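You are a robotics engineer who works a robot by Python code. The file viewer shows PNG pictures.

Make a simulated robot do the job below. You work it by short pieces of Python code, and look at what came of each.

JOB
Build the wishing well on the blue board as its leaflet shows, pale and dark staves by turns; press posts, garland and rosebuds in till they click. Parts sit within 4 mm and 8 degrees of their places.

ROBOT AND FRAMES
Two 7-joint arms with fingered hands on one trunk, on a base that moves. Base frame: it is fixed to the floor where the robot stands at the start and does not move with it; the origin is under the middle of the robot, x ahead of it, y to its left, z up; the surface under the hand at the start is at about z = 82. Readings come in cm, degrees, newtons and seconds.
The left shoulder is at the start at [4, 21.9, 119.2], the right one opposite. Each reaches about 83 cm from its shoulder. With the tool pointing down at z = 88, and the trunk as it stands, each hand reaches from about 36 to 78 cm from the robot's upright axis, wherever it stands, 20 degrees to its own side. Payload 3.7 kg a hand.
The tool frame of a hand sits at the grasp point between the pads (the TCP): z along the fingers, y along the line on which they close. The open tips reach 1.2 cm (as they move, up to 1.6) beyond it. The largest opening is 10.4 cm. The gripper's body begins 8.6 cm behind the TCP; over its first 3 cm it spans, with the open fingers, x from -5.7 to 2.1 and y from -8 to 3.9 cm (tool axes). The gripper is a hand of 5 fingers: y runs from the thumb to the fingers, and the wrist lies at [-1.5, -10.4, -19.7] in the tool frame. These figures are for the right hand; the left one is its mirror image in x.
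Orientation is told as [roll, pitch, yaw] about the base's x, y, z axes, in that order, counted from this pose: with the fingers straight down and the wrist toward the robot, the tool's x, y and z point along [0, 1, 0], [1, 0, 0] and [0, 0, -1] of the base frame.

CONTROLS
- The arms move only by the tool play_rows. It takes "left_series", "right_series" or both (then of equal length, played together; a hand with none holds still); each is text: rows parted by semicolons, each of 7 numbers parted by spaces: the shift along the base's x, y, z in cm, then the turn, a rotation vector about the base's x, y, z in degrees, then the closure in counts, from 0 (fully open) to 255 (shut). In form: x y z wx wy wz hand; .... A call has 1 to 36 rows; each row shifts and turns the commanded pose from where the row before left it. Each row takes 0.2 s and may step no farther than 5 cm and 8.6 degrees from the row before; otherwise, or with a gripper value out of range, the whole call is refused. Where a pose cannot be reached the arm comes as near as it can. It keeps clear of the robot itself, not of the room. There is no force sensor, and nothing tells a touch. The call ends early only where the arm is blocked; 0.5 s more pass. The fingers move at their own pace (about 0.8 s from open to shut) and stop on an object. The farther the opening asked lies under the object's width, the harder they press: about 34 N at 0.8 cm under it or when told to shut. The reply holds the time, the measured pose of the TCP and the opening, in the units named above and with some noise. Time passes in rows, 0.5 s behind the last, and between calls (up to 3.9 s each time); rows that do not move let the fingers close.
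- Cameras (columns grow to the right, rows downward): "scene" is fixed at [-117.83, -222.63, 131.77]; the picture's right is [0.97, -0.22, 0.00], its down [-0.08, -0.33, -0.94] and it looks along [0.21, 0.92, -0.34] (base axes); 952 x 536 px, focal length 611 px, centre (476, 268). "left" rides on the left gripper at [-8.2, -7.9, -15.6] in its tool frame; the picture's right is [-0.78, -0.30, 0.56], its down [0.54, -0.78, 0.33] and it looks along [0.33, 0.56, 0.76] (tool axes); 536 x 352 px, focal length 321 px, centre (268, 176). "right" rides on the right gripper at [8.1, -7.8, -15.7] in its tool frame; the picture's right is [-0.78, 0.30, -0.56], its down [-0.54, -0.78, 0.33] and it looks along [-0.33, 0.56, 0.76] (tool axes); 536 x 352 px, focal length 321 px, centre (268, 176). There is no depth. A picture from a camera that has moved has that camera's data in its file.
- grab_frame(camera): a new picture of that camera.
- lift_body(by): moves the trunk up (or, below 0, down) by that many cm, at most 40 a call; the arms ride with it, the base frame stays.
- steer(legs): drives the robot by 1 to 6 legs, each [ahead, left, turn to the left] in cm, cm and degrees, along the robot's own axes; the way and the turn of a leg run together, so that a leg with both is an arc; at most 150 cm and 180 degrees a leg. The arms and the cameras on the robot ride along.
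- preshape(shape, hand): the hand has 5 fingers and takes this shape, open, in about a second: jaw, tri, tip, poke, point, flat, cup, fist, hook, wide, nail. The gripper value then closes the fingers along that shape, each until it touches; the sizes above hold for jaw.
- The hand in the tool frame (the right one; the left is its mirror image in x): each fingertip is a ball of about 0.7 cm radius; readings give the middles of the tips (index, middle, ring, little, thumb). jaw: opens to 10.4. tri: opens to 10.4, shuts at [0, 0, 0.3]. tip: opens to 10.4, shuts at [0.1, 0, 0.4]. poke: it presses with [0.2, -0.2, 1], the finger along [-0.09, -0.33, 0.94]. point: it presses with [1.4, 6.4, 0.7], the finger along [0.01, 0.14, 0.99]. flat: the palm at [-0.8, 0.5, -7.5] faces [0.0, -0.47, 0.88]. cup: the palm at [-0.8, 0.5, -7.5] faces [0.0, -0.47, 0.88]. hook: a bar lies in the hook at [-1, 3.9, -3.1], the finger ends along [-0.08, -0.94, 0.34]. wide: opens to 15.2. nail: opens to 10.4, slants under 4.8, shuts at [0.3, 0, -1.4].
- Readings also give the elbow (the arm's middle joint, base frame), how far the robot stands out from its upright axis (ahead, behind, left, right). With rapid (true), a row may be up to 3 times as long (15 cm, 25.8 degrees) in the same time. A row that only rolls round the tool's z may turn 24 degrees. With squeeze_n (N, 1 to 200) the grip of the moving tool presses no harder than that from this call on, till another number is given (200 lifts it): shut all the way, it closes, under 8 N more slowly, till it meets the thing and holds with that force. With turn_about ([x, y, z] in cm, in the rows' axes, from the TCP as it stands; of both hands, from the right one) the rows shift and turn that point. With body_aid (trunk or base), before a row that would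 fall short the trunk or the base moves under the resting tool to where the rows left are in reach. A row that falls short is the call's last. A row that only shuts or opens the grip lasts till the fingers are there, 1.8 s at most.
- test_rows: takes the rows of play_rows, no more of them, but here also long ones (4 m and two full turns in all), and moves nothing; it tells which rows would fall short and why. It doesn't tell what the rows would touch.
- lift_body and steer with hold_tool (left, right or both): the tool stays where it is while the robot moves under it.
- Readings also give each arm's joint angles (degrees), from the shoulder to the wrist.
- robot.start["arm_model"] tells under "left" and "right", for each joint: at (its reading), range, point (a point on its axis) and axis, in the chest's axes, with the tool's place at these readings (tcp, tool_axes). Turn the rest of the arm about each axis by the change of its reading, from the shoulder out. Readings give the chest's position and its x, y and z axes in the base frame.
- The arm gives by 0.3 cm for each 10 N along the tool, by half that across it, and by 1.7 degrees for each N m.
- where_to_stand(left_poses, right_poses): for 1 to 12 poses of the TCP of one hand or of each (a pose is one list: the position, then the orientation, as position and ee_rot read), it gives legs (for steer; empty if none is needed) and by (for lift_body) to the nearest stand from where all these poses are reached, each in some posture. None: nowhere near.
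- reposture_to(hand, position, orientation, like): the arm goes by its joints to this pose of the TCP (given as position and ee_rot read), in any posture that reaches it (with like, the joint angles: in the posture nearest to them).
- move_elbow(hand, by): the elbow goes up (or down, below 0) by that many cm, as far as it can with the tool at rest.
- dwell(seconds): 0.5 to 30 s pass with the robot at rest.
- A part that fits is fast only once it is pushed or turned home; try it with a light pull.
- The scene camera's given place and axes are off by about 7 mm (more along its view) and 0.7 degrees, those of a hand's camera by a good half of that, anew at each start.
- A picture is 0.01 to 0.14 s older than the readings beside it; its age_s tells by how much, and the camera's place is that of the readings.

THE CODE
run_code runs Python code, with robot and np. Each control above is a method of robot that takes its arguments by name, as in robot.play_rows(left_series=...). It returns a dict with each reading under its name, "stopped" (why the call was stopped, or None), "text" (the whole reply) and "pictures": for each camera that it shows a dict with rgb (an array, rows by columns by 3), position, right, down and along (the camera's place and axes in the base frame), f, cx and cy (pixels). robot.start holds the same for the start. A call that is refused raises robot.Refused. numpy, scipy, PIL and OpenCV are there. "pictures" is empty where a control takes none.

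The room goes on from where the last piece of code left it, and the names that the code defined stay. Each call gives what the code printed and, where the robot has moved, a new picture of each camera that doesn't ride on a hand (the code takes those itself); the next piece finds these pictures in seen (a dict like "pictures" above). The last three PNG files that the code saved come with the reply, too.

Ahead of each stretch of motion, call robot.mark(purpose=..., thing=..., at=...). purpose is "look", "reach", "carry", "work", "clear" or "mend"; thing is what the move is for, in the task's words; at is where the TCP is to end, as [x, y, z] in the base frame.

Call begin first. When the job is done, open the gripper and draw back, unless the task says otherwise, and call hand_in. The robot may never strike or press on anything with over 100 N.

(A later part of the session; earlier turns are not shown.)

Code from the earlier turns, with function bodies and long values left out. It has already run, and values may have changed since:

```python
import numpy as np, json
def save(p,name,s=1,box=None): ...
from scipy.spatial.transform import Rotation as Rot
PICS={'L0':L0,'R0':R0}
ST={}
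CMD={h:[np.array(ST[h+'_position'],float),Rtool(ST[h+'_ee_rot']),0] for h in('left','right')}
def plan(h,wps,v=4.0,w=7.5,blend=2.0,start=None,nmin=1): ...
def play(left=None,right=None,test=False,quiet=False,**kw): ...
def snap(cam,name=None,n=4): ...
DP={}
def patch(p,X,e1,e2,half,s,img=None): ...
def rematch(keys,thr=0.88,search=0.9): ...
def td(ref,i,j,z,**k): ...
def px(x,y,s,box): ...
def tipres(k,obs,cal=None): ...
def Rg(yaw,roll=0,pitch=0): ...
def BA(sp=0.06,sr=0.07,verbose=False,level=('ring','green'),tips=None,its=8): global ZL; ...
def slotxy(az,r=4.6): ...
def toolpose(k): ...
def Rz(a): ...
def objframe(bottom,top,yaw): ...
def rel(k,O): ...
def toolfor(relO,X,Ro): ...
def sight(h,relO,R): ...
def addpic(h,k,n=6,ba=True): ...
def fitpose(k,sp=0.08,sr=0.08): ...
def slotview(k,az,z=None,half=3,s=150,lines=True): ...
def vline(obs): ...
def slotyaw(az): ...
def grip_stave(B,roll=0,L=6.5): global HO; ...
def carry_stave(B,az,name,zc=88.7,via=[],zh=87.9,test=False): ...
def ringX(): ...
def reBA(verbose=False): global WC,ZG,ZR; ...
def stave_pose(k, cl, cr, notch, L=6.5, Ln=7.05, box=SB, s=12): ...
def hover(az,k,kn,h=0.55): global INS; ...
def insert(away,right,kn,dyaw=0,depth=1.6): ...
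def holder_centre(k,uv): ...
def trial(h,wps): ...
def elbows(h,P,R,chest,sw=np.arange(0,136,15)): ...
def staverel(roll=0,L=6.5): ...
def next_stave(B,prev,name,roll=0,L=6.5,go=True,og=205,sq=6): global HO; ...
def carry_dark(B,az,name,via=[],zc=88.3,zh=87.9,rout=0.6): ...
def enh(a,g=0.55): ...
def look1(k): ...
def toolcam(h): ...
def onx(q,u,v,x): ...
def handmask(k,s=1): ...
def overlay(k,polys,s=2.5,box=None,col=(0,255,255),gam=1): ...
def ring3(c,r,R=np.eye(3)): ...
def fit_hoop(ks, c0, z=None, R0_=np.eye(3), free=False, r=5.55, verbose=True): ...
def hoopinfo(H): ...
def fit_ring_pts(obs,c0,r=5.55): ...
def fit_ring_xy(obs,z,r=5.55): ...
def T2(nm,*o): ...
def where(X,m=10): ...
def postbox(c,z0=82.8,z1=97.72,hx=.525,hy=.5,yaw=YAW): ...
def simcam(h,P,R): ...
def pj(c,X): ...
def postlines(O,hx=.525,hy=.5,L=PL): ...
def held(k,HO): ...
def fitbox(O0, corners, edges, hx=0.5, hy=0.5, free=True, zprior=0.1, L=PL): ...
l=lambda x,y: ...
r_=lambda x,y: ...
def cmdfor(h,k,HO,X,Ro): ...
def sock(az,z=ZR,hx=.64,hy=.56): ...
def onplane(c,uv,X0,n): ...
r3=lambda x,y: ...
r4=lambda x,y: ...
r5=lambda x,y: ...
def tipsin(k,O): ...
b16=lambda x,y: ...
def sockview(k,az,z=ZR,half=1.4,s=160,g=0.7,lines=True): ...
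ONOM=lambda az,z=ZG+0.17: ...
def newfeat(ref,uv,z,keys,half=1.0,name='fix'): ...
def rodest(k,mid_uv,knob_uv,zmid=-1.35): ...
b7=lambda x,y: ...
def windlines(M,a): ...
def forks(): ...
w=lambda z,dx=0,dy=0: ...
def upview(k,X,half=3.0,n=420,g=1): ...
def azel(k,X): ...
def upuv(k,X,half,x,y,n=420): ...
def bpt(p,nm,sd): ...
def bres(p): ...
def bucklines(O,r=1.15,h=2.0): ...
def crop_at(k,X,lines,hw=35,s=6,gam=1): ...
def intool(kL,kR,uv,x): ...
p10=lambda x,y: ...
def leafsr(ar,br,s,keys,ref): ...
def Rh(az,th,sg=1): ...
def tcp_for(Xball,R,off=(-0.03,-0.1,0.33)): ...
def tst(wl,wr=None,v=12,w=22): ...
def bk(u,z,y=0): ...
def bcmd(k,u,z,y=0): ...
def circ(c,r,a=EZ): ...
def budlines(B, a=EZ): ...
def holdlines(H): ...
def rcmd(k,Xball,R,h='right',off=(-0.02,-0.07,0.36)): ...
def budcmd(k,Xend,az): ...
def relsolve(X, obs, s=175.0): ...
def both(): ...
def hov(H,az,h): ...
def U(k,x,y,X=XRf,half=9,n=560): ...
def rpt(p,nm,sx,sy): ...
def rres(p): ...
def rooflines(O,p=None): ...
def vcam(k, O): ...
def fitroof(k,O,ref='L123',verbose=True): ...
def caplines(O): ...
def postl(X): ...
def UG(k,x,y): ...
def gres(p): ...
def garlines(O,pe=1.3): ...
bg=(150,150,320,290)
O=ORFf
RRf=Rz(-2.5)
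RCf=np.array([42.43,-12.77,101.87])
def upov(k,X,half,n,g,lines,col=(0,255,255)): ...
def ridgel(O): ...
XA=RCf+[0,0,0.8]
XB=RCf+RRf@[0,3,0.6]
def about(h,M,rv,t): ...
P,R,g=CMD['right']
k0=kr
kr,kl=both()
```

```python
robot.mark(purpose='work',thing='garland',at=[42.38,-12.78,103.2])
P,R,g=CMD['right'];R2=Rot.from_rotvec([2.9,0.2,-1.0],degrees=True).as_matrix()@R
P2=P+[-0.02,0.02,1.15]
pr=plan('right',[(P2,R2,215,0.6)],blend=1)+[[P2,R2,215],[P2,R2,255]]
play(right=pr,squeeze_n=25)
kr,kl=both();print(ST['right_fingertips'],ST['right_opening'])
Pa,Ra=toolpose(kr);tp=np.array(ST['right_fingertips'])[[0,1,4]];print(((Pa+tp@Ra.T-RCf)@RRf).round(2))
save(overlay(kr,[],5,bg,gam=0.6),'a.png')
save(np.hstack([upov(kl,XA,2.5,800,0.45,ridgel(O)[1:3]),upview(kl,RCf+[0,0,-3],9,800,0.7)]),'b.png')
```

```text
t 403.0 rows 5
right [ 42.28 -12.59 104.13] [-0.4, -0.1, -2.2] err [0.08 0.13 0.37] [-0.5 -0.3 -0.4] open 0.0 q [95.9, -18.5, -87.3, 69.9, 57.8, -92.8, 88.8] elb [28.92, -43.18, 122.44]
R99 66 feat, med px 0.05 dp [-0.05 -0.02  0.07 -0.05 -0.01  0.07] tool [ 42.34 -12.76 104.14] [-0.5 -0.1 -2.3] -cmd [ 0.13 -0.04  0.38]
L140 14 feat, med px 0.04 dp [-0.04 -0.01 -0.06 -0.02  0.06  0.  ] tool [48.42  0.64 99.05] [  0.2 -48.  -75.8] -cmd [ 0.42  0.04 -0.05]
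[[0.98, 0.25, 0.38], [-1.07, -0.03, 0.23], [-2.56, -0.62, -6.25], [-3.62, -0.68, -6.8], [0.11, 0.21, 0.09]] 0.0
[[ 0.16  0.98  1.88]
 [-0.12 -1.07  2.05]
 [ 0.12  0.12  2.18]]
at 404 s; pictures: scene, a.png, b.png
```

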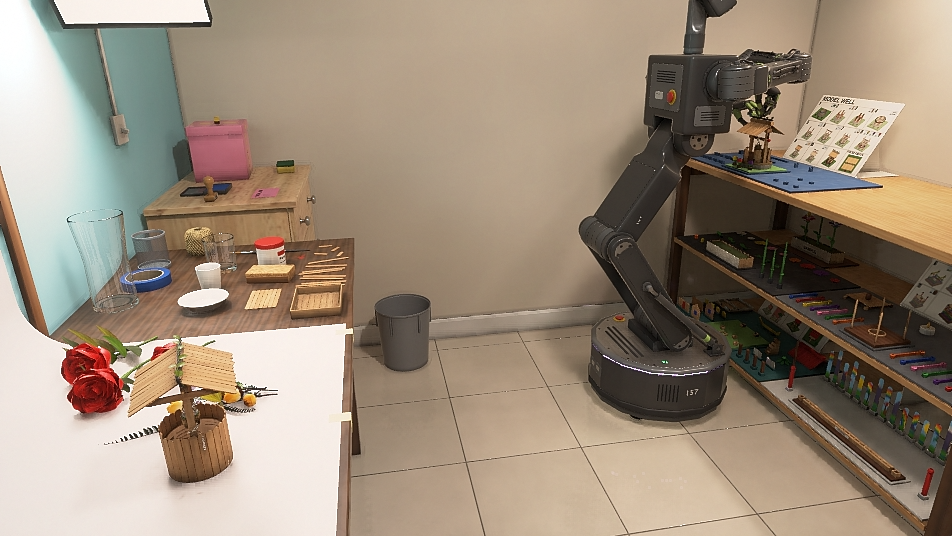

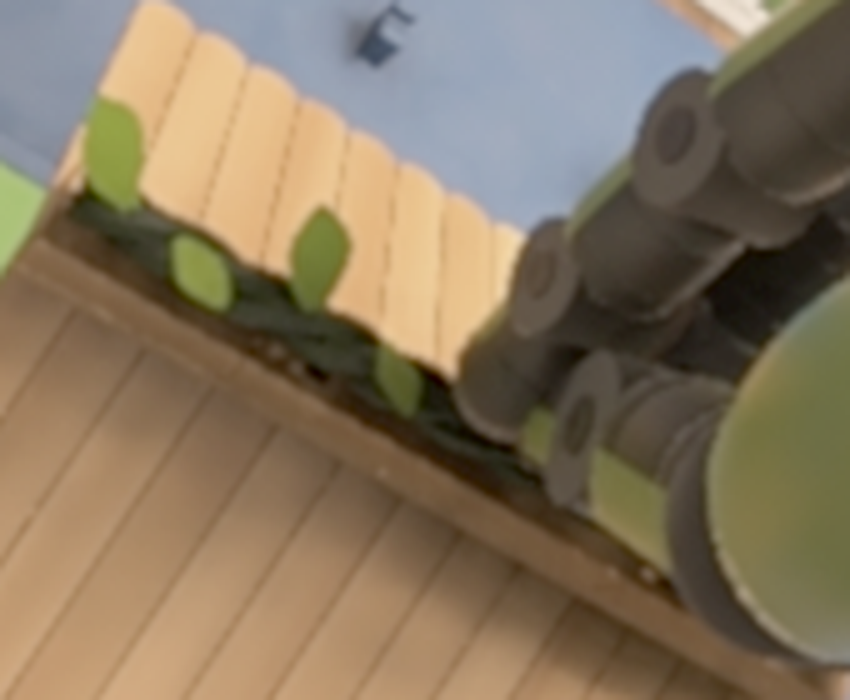

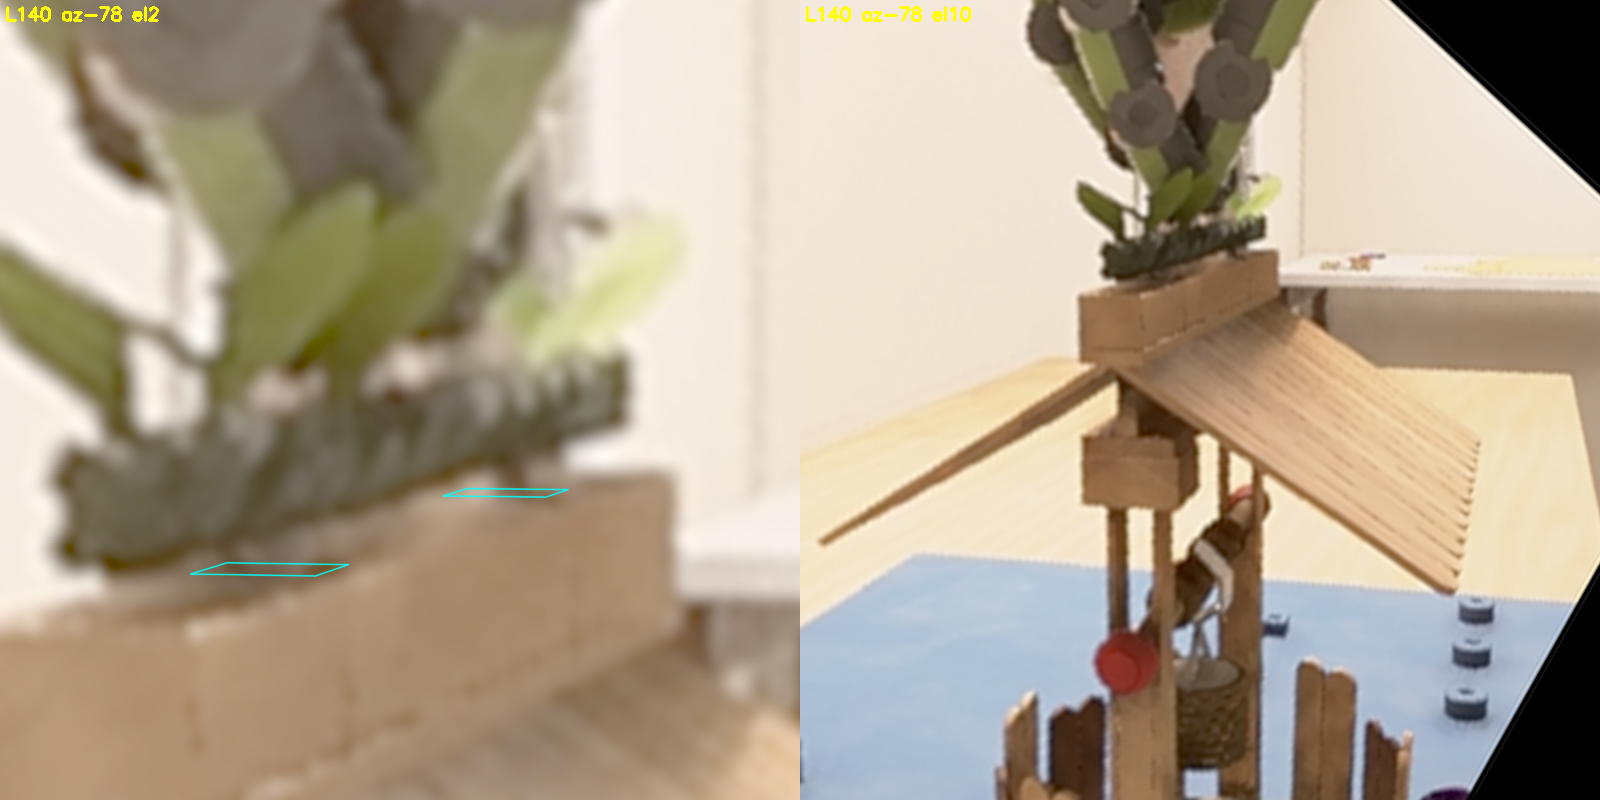

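```python
P,R,g=CMD['right'];PG0=P.copy();R2=Rot.from_rotvec([2.0,0,0],degrees=True).as_matrix()@R
play(right=plan('right',[(P+[-0.02,0.03,-0.35],R2,None,0.25),(P+[-0.1,0.03,-1.05],R2,None,0.2)],blend=1),squeeze_n=25)
kr,kl=both();print(ST['right_fingertips'],ST['right_opening'])
Pa,Ra=toolpose(kr);tp=np.array(ST['right_fingertips'])[[0,1,4]];print(((Pa+tp@Ra.T-RCf)@RRf).round(2))
save(overlay(kr,[],5,bg,gam=0.6),'a.png')
save(np.hstack([upov(kl,XA,2.5,800,0.45,ridgel(O)[1:3]),upview(kl,RCf+[0,0,-3],9,800,0.7)]),'b.png')
```

```text
t 405.2 rows 6
right [ 42.39 -12.91 103.55] [1.7, -0.1, -2.5] err [ 0.29 -0.22  0.84] [-0.4 -0.4 -0.7] open 0.0 q [94.6, -17.1, -87.2, 72.0, 56.5, -91.6, 90.7] elb [29.14, -43.94, 121.9]
R100 65 feat, med px 0.06 dp [-0.04 -0.04  0.05 -0.07 -0.01  0.05] tool [ 42.35 -12.79 103.61] [ 1.8 -0.2 -2.4] -cmd [ 0.25 -0.1   0.9 ]
L141 15 feat, med px 0.07 dp [-0.03 -0.02 -0.05 -0.01  0.05 -0.  ] tool [48.39  0.59 99.09] [  0.2 -48.  -75.8] -cmd [ 0.39 -0.01 -0.01]
[[1.01, 0.2, 0.41], [-0.98, -0.23, 0.07], [-2.48, -0.55, -6.17], [-3.59, -0.73, -6.79], [0.1, 0.47, -0.01]] 0.0
[[ 0.12  1.    1.36]
 [-0.31 -1.    1.64]
 [ 0.39  0.08  1.75]]
at 406 s; pictures: scene, a.png, b.png
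```

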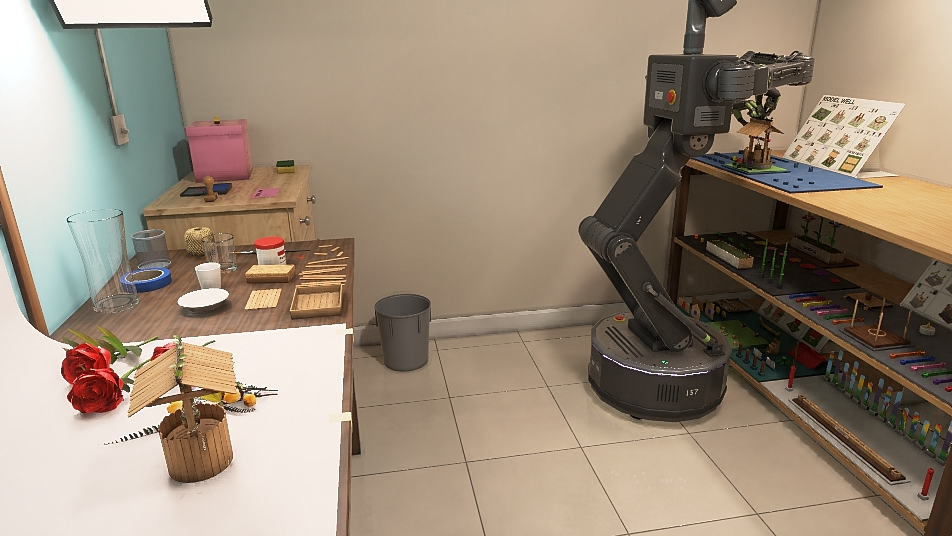

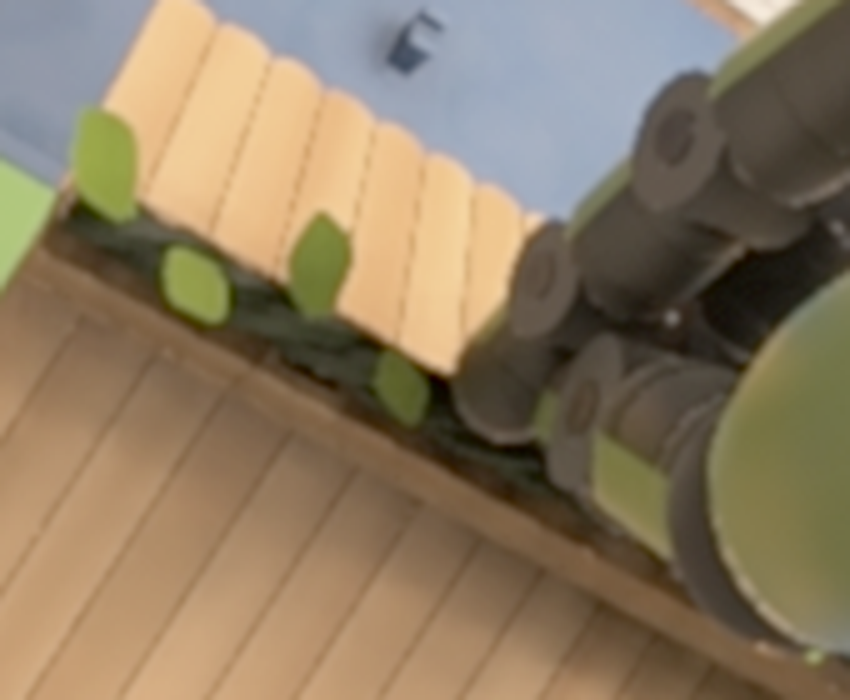

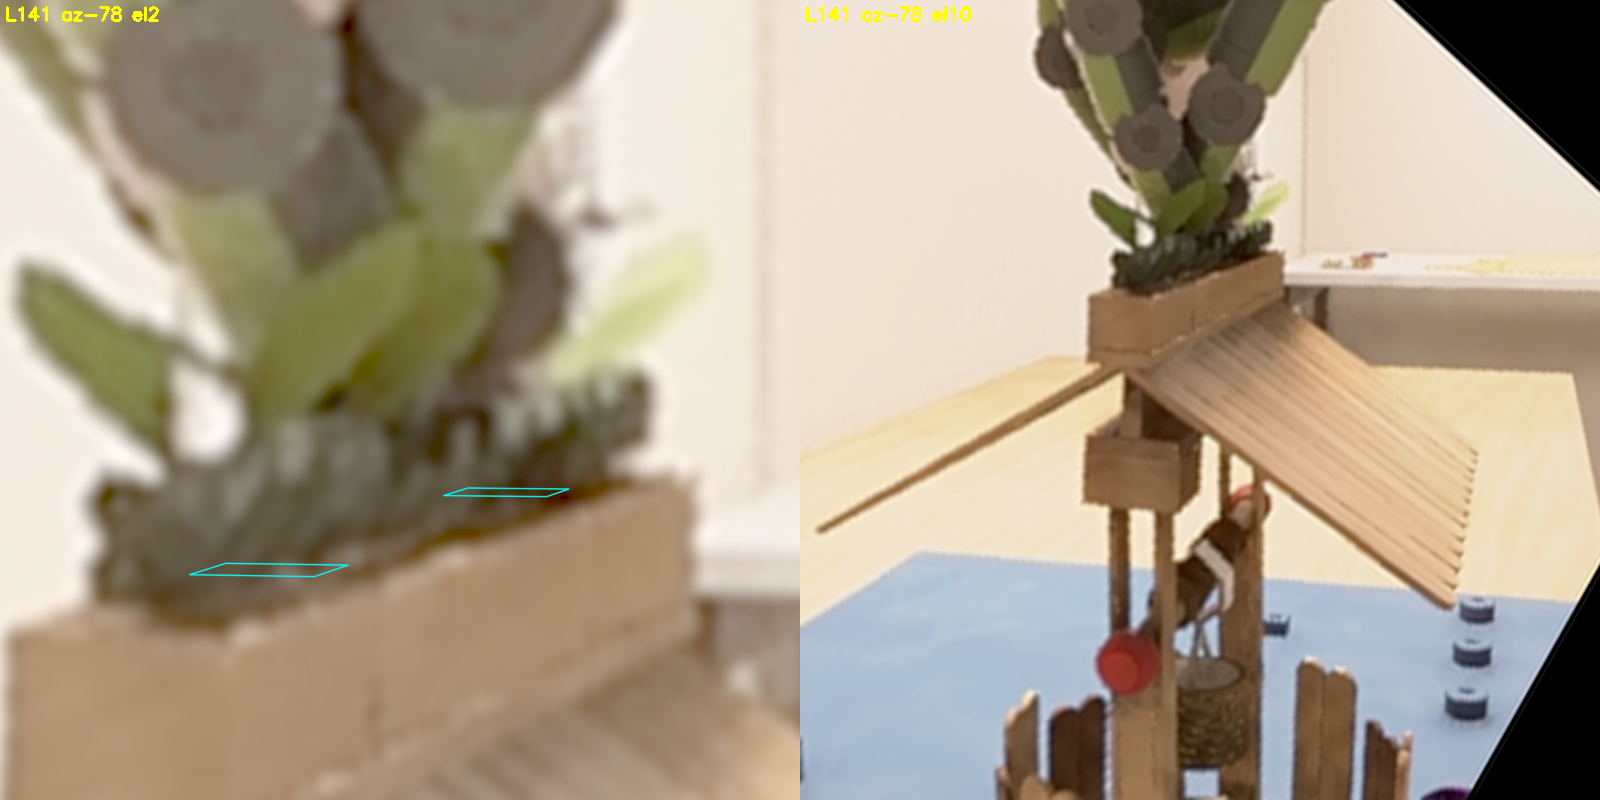

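```python
P,R,g=CMD['right'];R2=Rot.from_rotvec([3.0,0,0],degrees=True).as_matrix()@R
play(right=plan('right',[(P+[0.1,0.0,0.0],R2,None,0.2),(P+[0.08,0.03,-0.32],R2,None,0.15)],blend=1),squeeze_n=30)
kr,kl=both();print(ST['right_fingertips'],ST['right_opening'])
Pa,Ra=toolpose(kr);tp=np.array(ST['right_fingertips'])[[0,1,4]];print(((Pa+tp@Ra.T-RCf)@RRf).round(2))
save(overlay(kr,[],5,bg,gam=0.6),'a.png')
save(np.hstack([upov(kl,XA,2.5,800,0.45,ridgel(O)[1:3]),upview(kl,RCf+[0,0,-3],9,800,0.7)]),'b.png')
```

```text
t 407.0 rows 4
right [ 42.43 -12.89 103.5 ] [4.8, -0.2, -2.1] err [ 0.25 -0.23  1.11] [-0.3 -0.6 -0.3] open 0.0 q [94.7, -14.9, -87.7, 75.1, 56.7, -89.1, 93.4] elb [29.56, -45.02, 121.91]
R101 67 feat, med px 0.06 dp [ 0.03 -0.16  0.04  0.05  0.01  0.21] tool [ 42.28 -12.86 103.6 ] [ 4.8 -0.3 -2.1] -cmd [ 0.09 -0.2   1.21]
L142 15 feat, med px 0.04 dp [-0.03 -0.02 -0.05 -0.01  0.06  0.  ] tool [48.37  0.6  99.1 ] [  0.2 -48.  -75.8] -cmd [ 0.37  0.   -0.  ]
[[0.93, 0.12, 0.39], [-0.99, -0.43, -0.18], [-2.58, -0.54, -6.05], [-3.73, -0.68, -6.6], [-0.05, 0.3, 0.05]] 0.0
[[-0.03  0.87  1.42]
 [-0.57 -1.1   1.83]
 [ 0.15 -0.14  1.68]]
at 408 s; pictures: scene, a.png, b.png
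```

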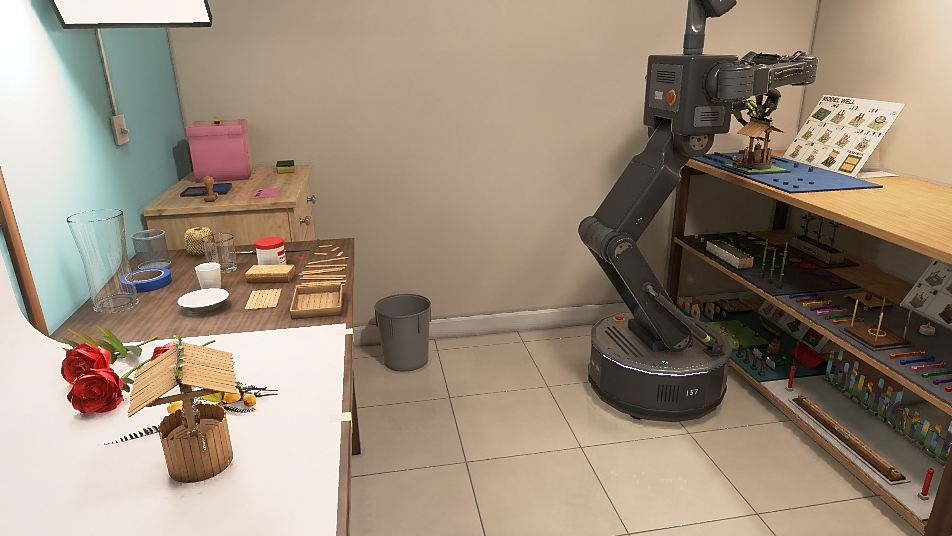

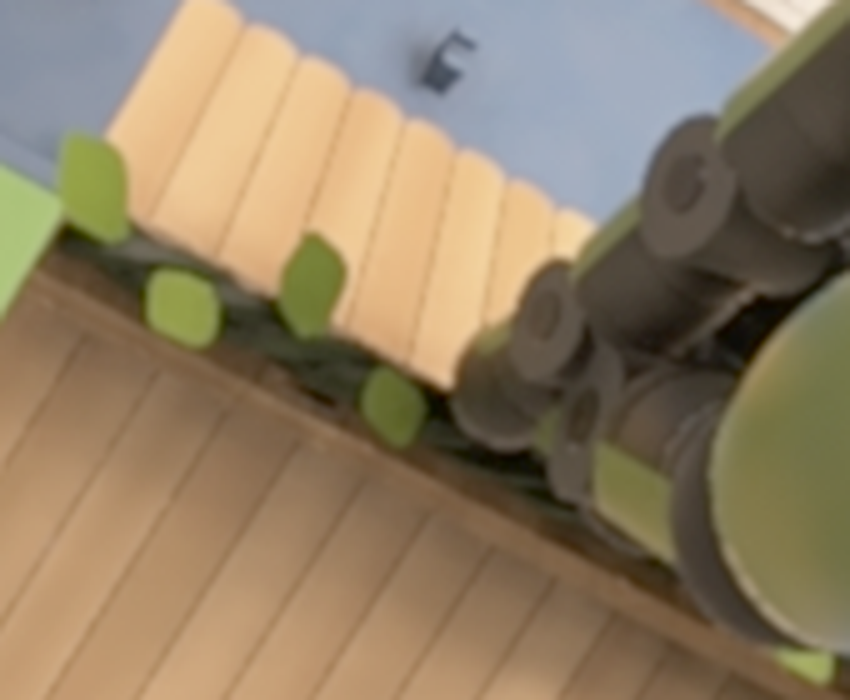

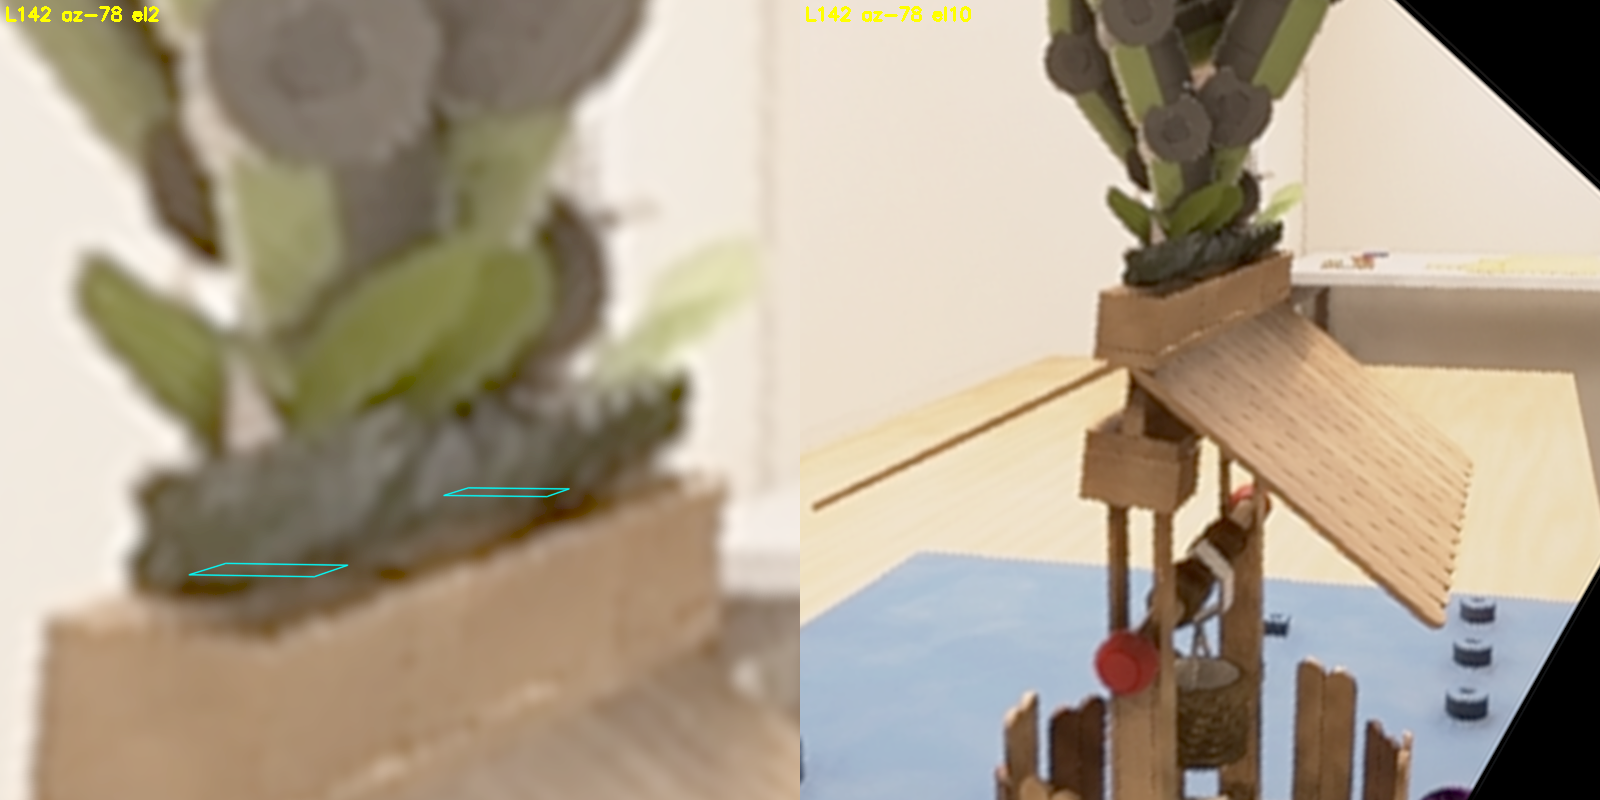

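```python
P,R,g=CMD['right']
play(right=plan('right',[(P+[0.12,0.0,0.55],R,None,0.3),(P+[0.2,0.0,1.45],R,None,0.4)],blend=1))
kr,kl=both();print(ST['right_fingertips'],ST['right_opening'])
Pa,Ra=toolpose(kr);tp=np.array(ST['right_fingertips'])[[0,1,4]];print(((Pa+tp@Ra.T-RCf)@RRf).round(2))
save(overlay(kr,[],5,bg,gam=0.6),'a.png')
save(np.hstack([upov(kl,XA,2.5,800,0.45,ridgel(O)[1:3]),upview(kl,RCf+[0,0,-3],9,800,0.7)]),'b.png')
save(np.hstack([upview(k,XA,2.5,800,0.6) for k in('L140',kl)]),'c.png')
```

```text
t 409.3 rows 5
right [ 42.53 -12.62 104.21] [4.6, 0.2, -2.3] err [0.15 0.04 0.37] [-0.5 -0.2 -0.5] open 0.0 q [95.3, -15.3, -86.9, 74.1, 57.3, -89.6, 92.3] elb [29.68, -44.87, 122.37]
R102 69 feat, med px 0.06 dp [-0.03 -0.08  0.    0.07  0.03  0.17] tool [ 42.52 -12.72 104.24] [ 4.5  0.  -2.1] -cmd [ 0.14 -0.06  0.4 ]
L143 14 feat, med px 0.03 dp [-0.04 -0.01 -0.06 -0.01  0.05 -0.  ] tool [48.42  0.64 99.05] [  0.2 -48.  -75.8] -cmd [ 0.42  0.04 -0.05]
[[0.47, 0.01, 0.36], [-1.0, -0.86, -0.33], [-2.48, -0.59, -6.41], [-3.78, -0.59, -6.98], [-0.22, 0.61, -0.06]] 0.0
[[ 0.1   0.55  2.05]
 [-0.76 -0.98  2.62]
 [ 0.7  -0.17  2.41]]
at 411 s; pictures: scene, a.png, b.png, c.png
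```

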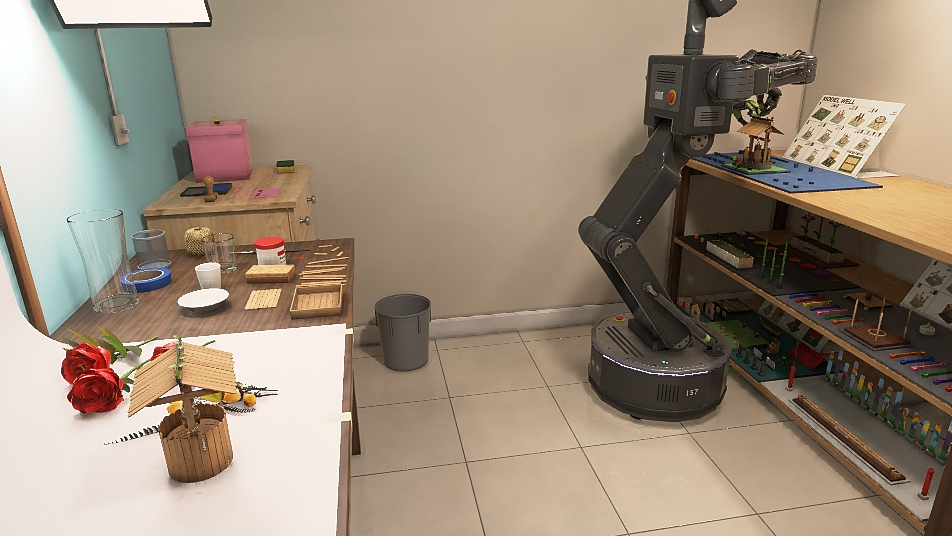

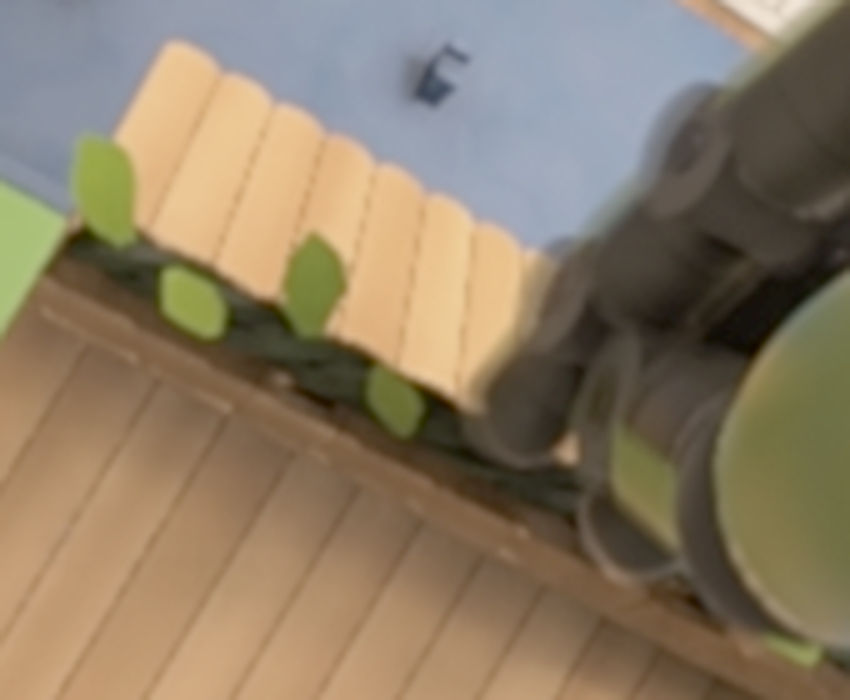

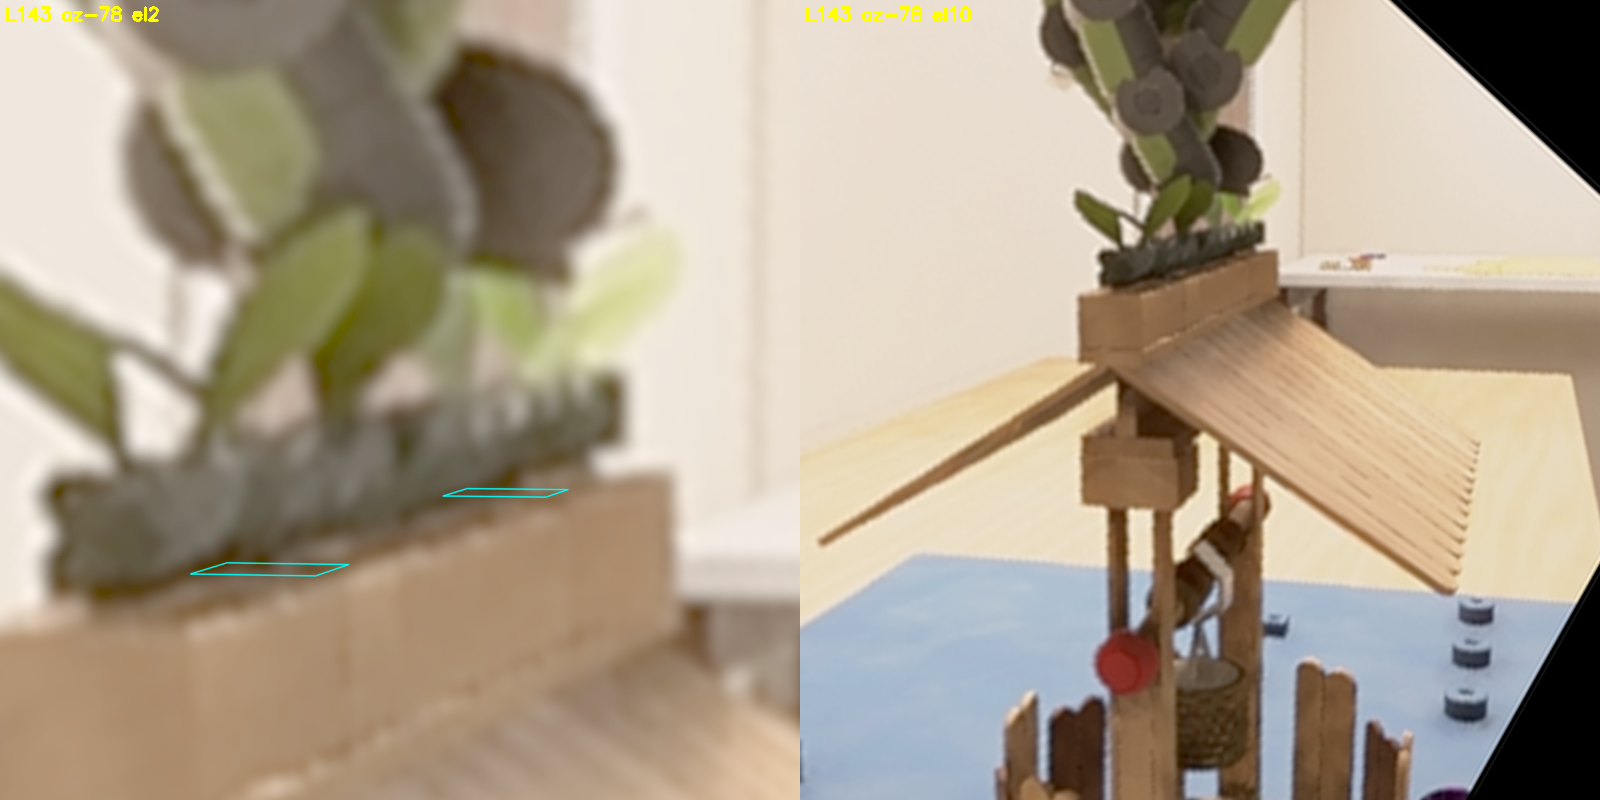

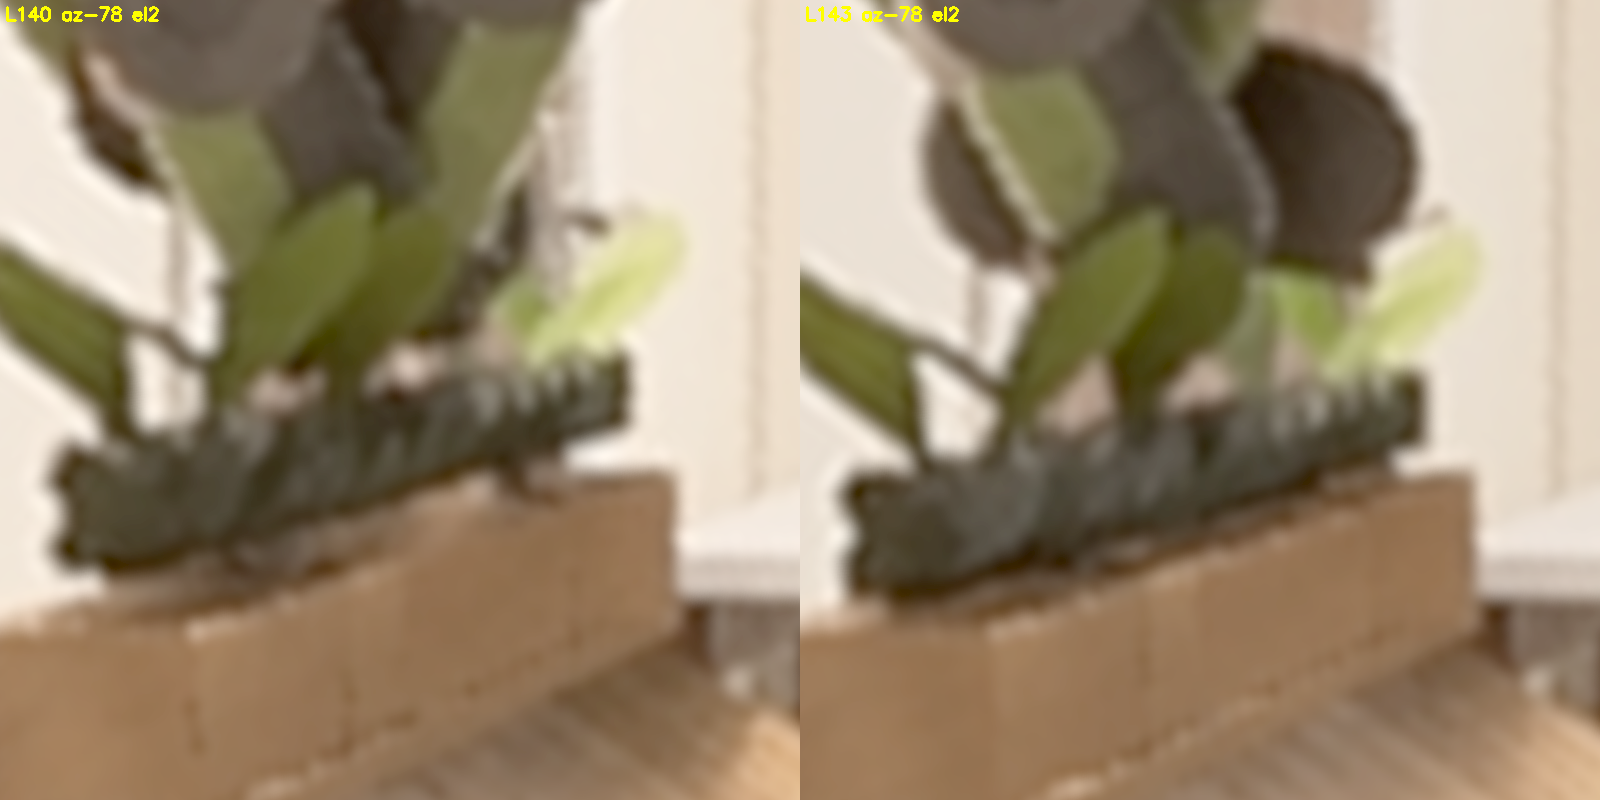

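```python
P,R,g=CMD['right'];R2=Rot.from_rotvec([-4.0,0.1,0],degrees=True).as_matrix()@R
Pp=np.array([42.33,-12.72,102.52])
pr=[[P,R,210]]+plan('right',[(np.array([Pp[0],Pp[1],103.6]),R2,210,0.4),(Pp,R2,210,0.4)],blend=1,start=[P,R,210])
play(right=pr,squeeze_n=10,quiet=True)
play(right=[[Pp,R2,255]],squeeze_n=2.5,quiet=True);print(ST['right_fingertips'],ST['right_opening'])
snap('left','L143b');DP['L143b']=DP[kl].copy()
play(right=plan('right',[(Pp+[0,0,0.4],R2,None,0.2)],blend=1))
kr,kl=both();print(ST['right_fingertips'],ST['right_opening'])
save(np.hstack([upov(k,XA,2.5,800,0.5,ridgel(O)[:1]) for k in('L143b',kl)]),'c.png')
save(np.hstack([upview(k,RCf+[0,0,-3],9,800,0.7) for k in('L143b',kl)]),'b.png')
```

```text
[[0.79, 0.16, 0.34], [-0.99, -0.58, -0.2], [-2.48, -0.71, -5.61], [-3.73, -0.84, -6.18], [0.1, 0.79, -0.08]] 0.0
t 420.9 rows 3
right [ 42.54 -12.77 103.5 ] [0.7, 0.1, -2.2] err [ 0.21 -0.05  0.58] [-0.4 -0.3 -0.4] open 0.0 q [95.4, -17.6, -88.0, 70.8, 57.7, -91.4, 89.8] elb [28.84, -43.77, 122.32]
R103 65 feat, med px 0.06 dp [-0.13 -0.06 -0.03 -0.11  0.11  0.07] tool [ 42.5  -12.77 103.57] [ 0.6 -0.  -2.3] -cmd [ 0.17 -0.05  0.65]
L144 14 feat, med px 0.05 dp [ 0.03  0.04  0.01 -0.03 -0.02  0.07] tool [48.42  0.61 99.08] [  0.2 -48.  -75.7] -cmd [ 0.42  0.01 -0.02]
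[[0.88, 0.15, 0.27], [-1.02, -0.51, -0.21], [-2.5, -0.59, -5.99], [-3.63, -0.77, -6.52], [0.1, 0.79, -0.08]] 0.0
at 421 s; pictures: scene, c.png, b.png
```

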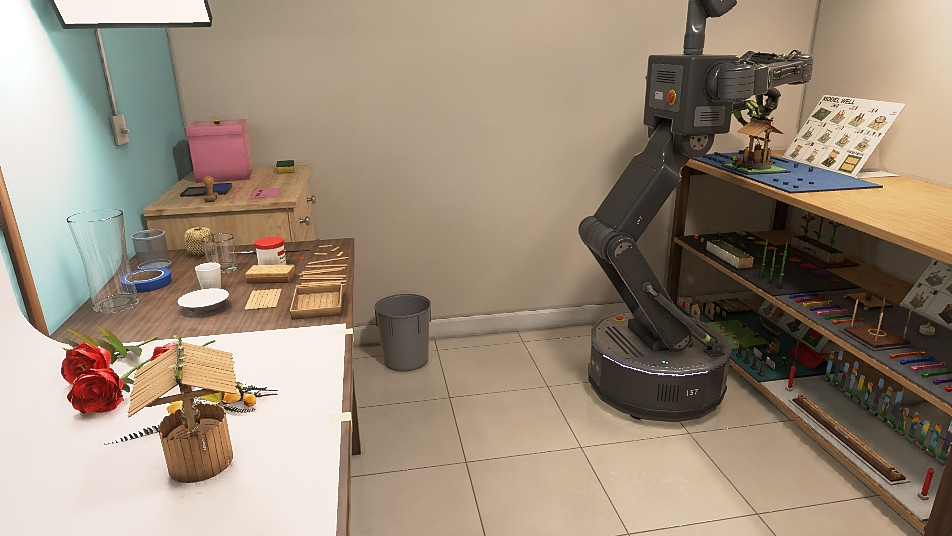

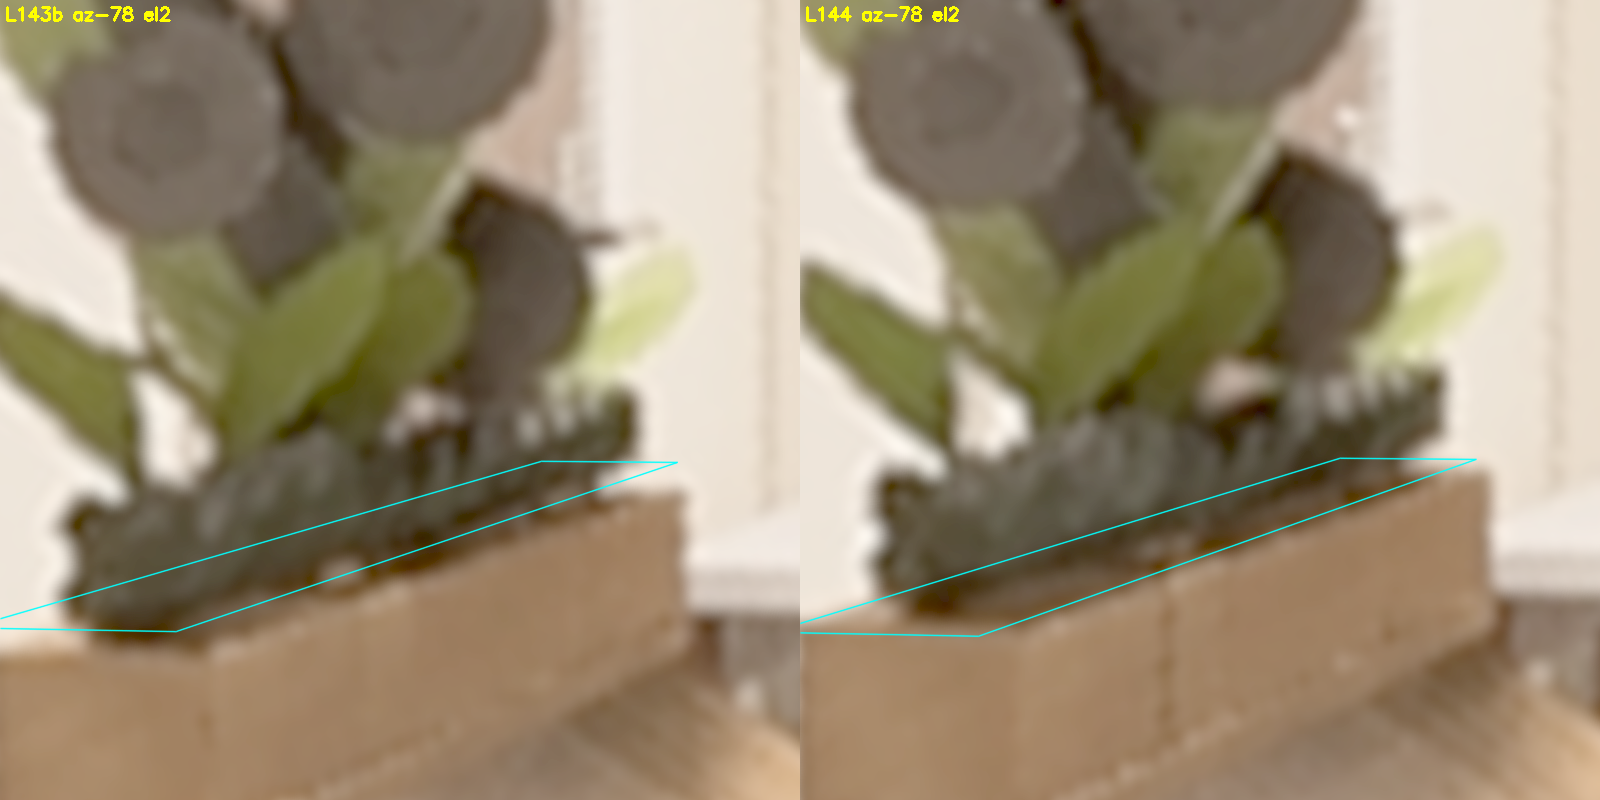

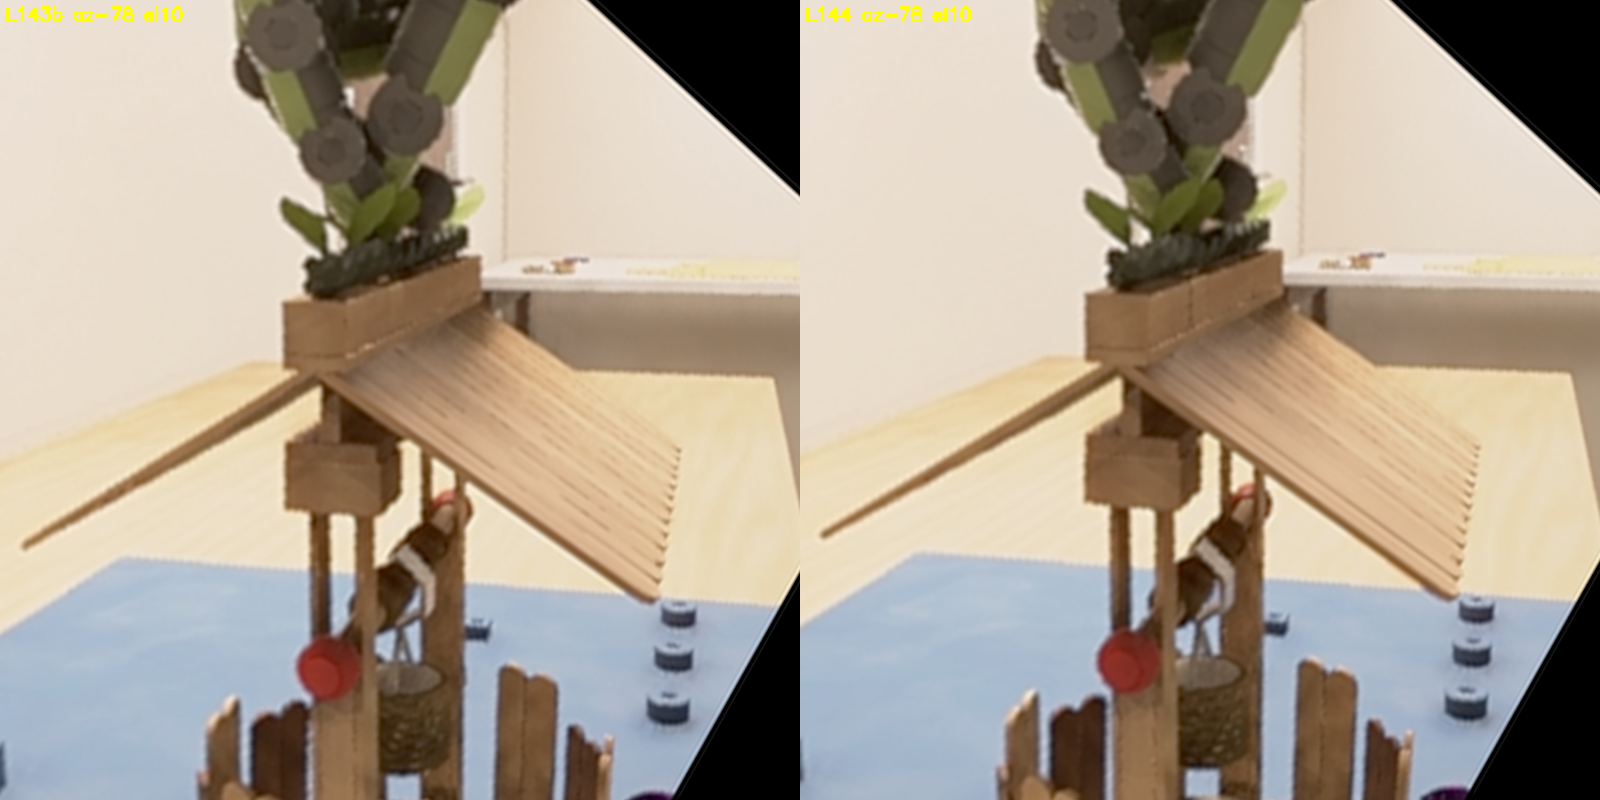

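```python
robot.mark(purpose='mend',thing='garland',at=[42.5,-12.77,105.3])
P,R,g=CMD['right']
play(right=plan('right',[(P+[0,0,2.0],R,None,0.6)],blend=1),quiet=True)
P,R,g=CMD['right']
r=play(right=[[P,R,150],[P,R,150]],squeeze_n=200)
kr,kl=both();print(ST['right_fingertips'],ST['right_opening'])
save(PICS[kr],'a.png',2)
save(np.hstack([upov(kl,XA,2.5,800,0.5,ridgel(O)[:1]),upview(kl,RCf+[0,0,-1],9,800,0.7)]),'b.png')
```

```text
t 423.9 rows 2
right [ 42.53 -12.9  105.07] [0.6, 0.2, -2.1] err [ 0.2  -0.18  0.15] [-0.5 -0.2 -0.3] open 4.22 q [96.9, -17.6, -86.3, 70.6, 58.6, -92.7, 88.8] elb [28.96, -43.43, 123.22]
R104 71 feat, med px 0.06 dp [-0.04 -0.09  0.05  0.02  0.03  0.1 ] tool [ 42.43 -12.91 105.19] [ 0.6  0.1 -2.2] -cmd [ 0.1  -0.19  0.27]
L145 14 feat, med px 0.04 dp [ 0.03  0.04  0.02 -0.03 -0.02  0.07] tool [48.43  0.62 99.07] [  0.2 -48.  -75.7] -cmd [ 0.43  0.02 -0.03]
[[0.88, 2.82, 0.35], [-0.79, 2.73, 0.4], [-2.49, -0.65, -5.55], [-3.58, -0.78, -6.23], [-0.02, -3.0, 0.24]] 4.22
at 424 s; pictures: scene, a.png, b.png
```

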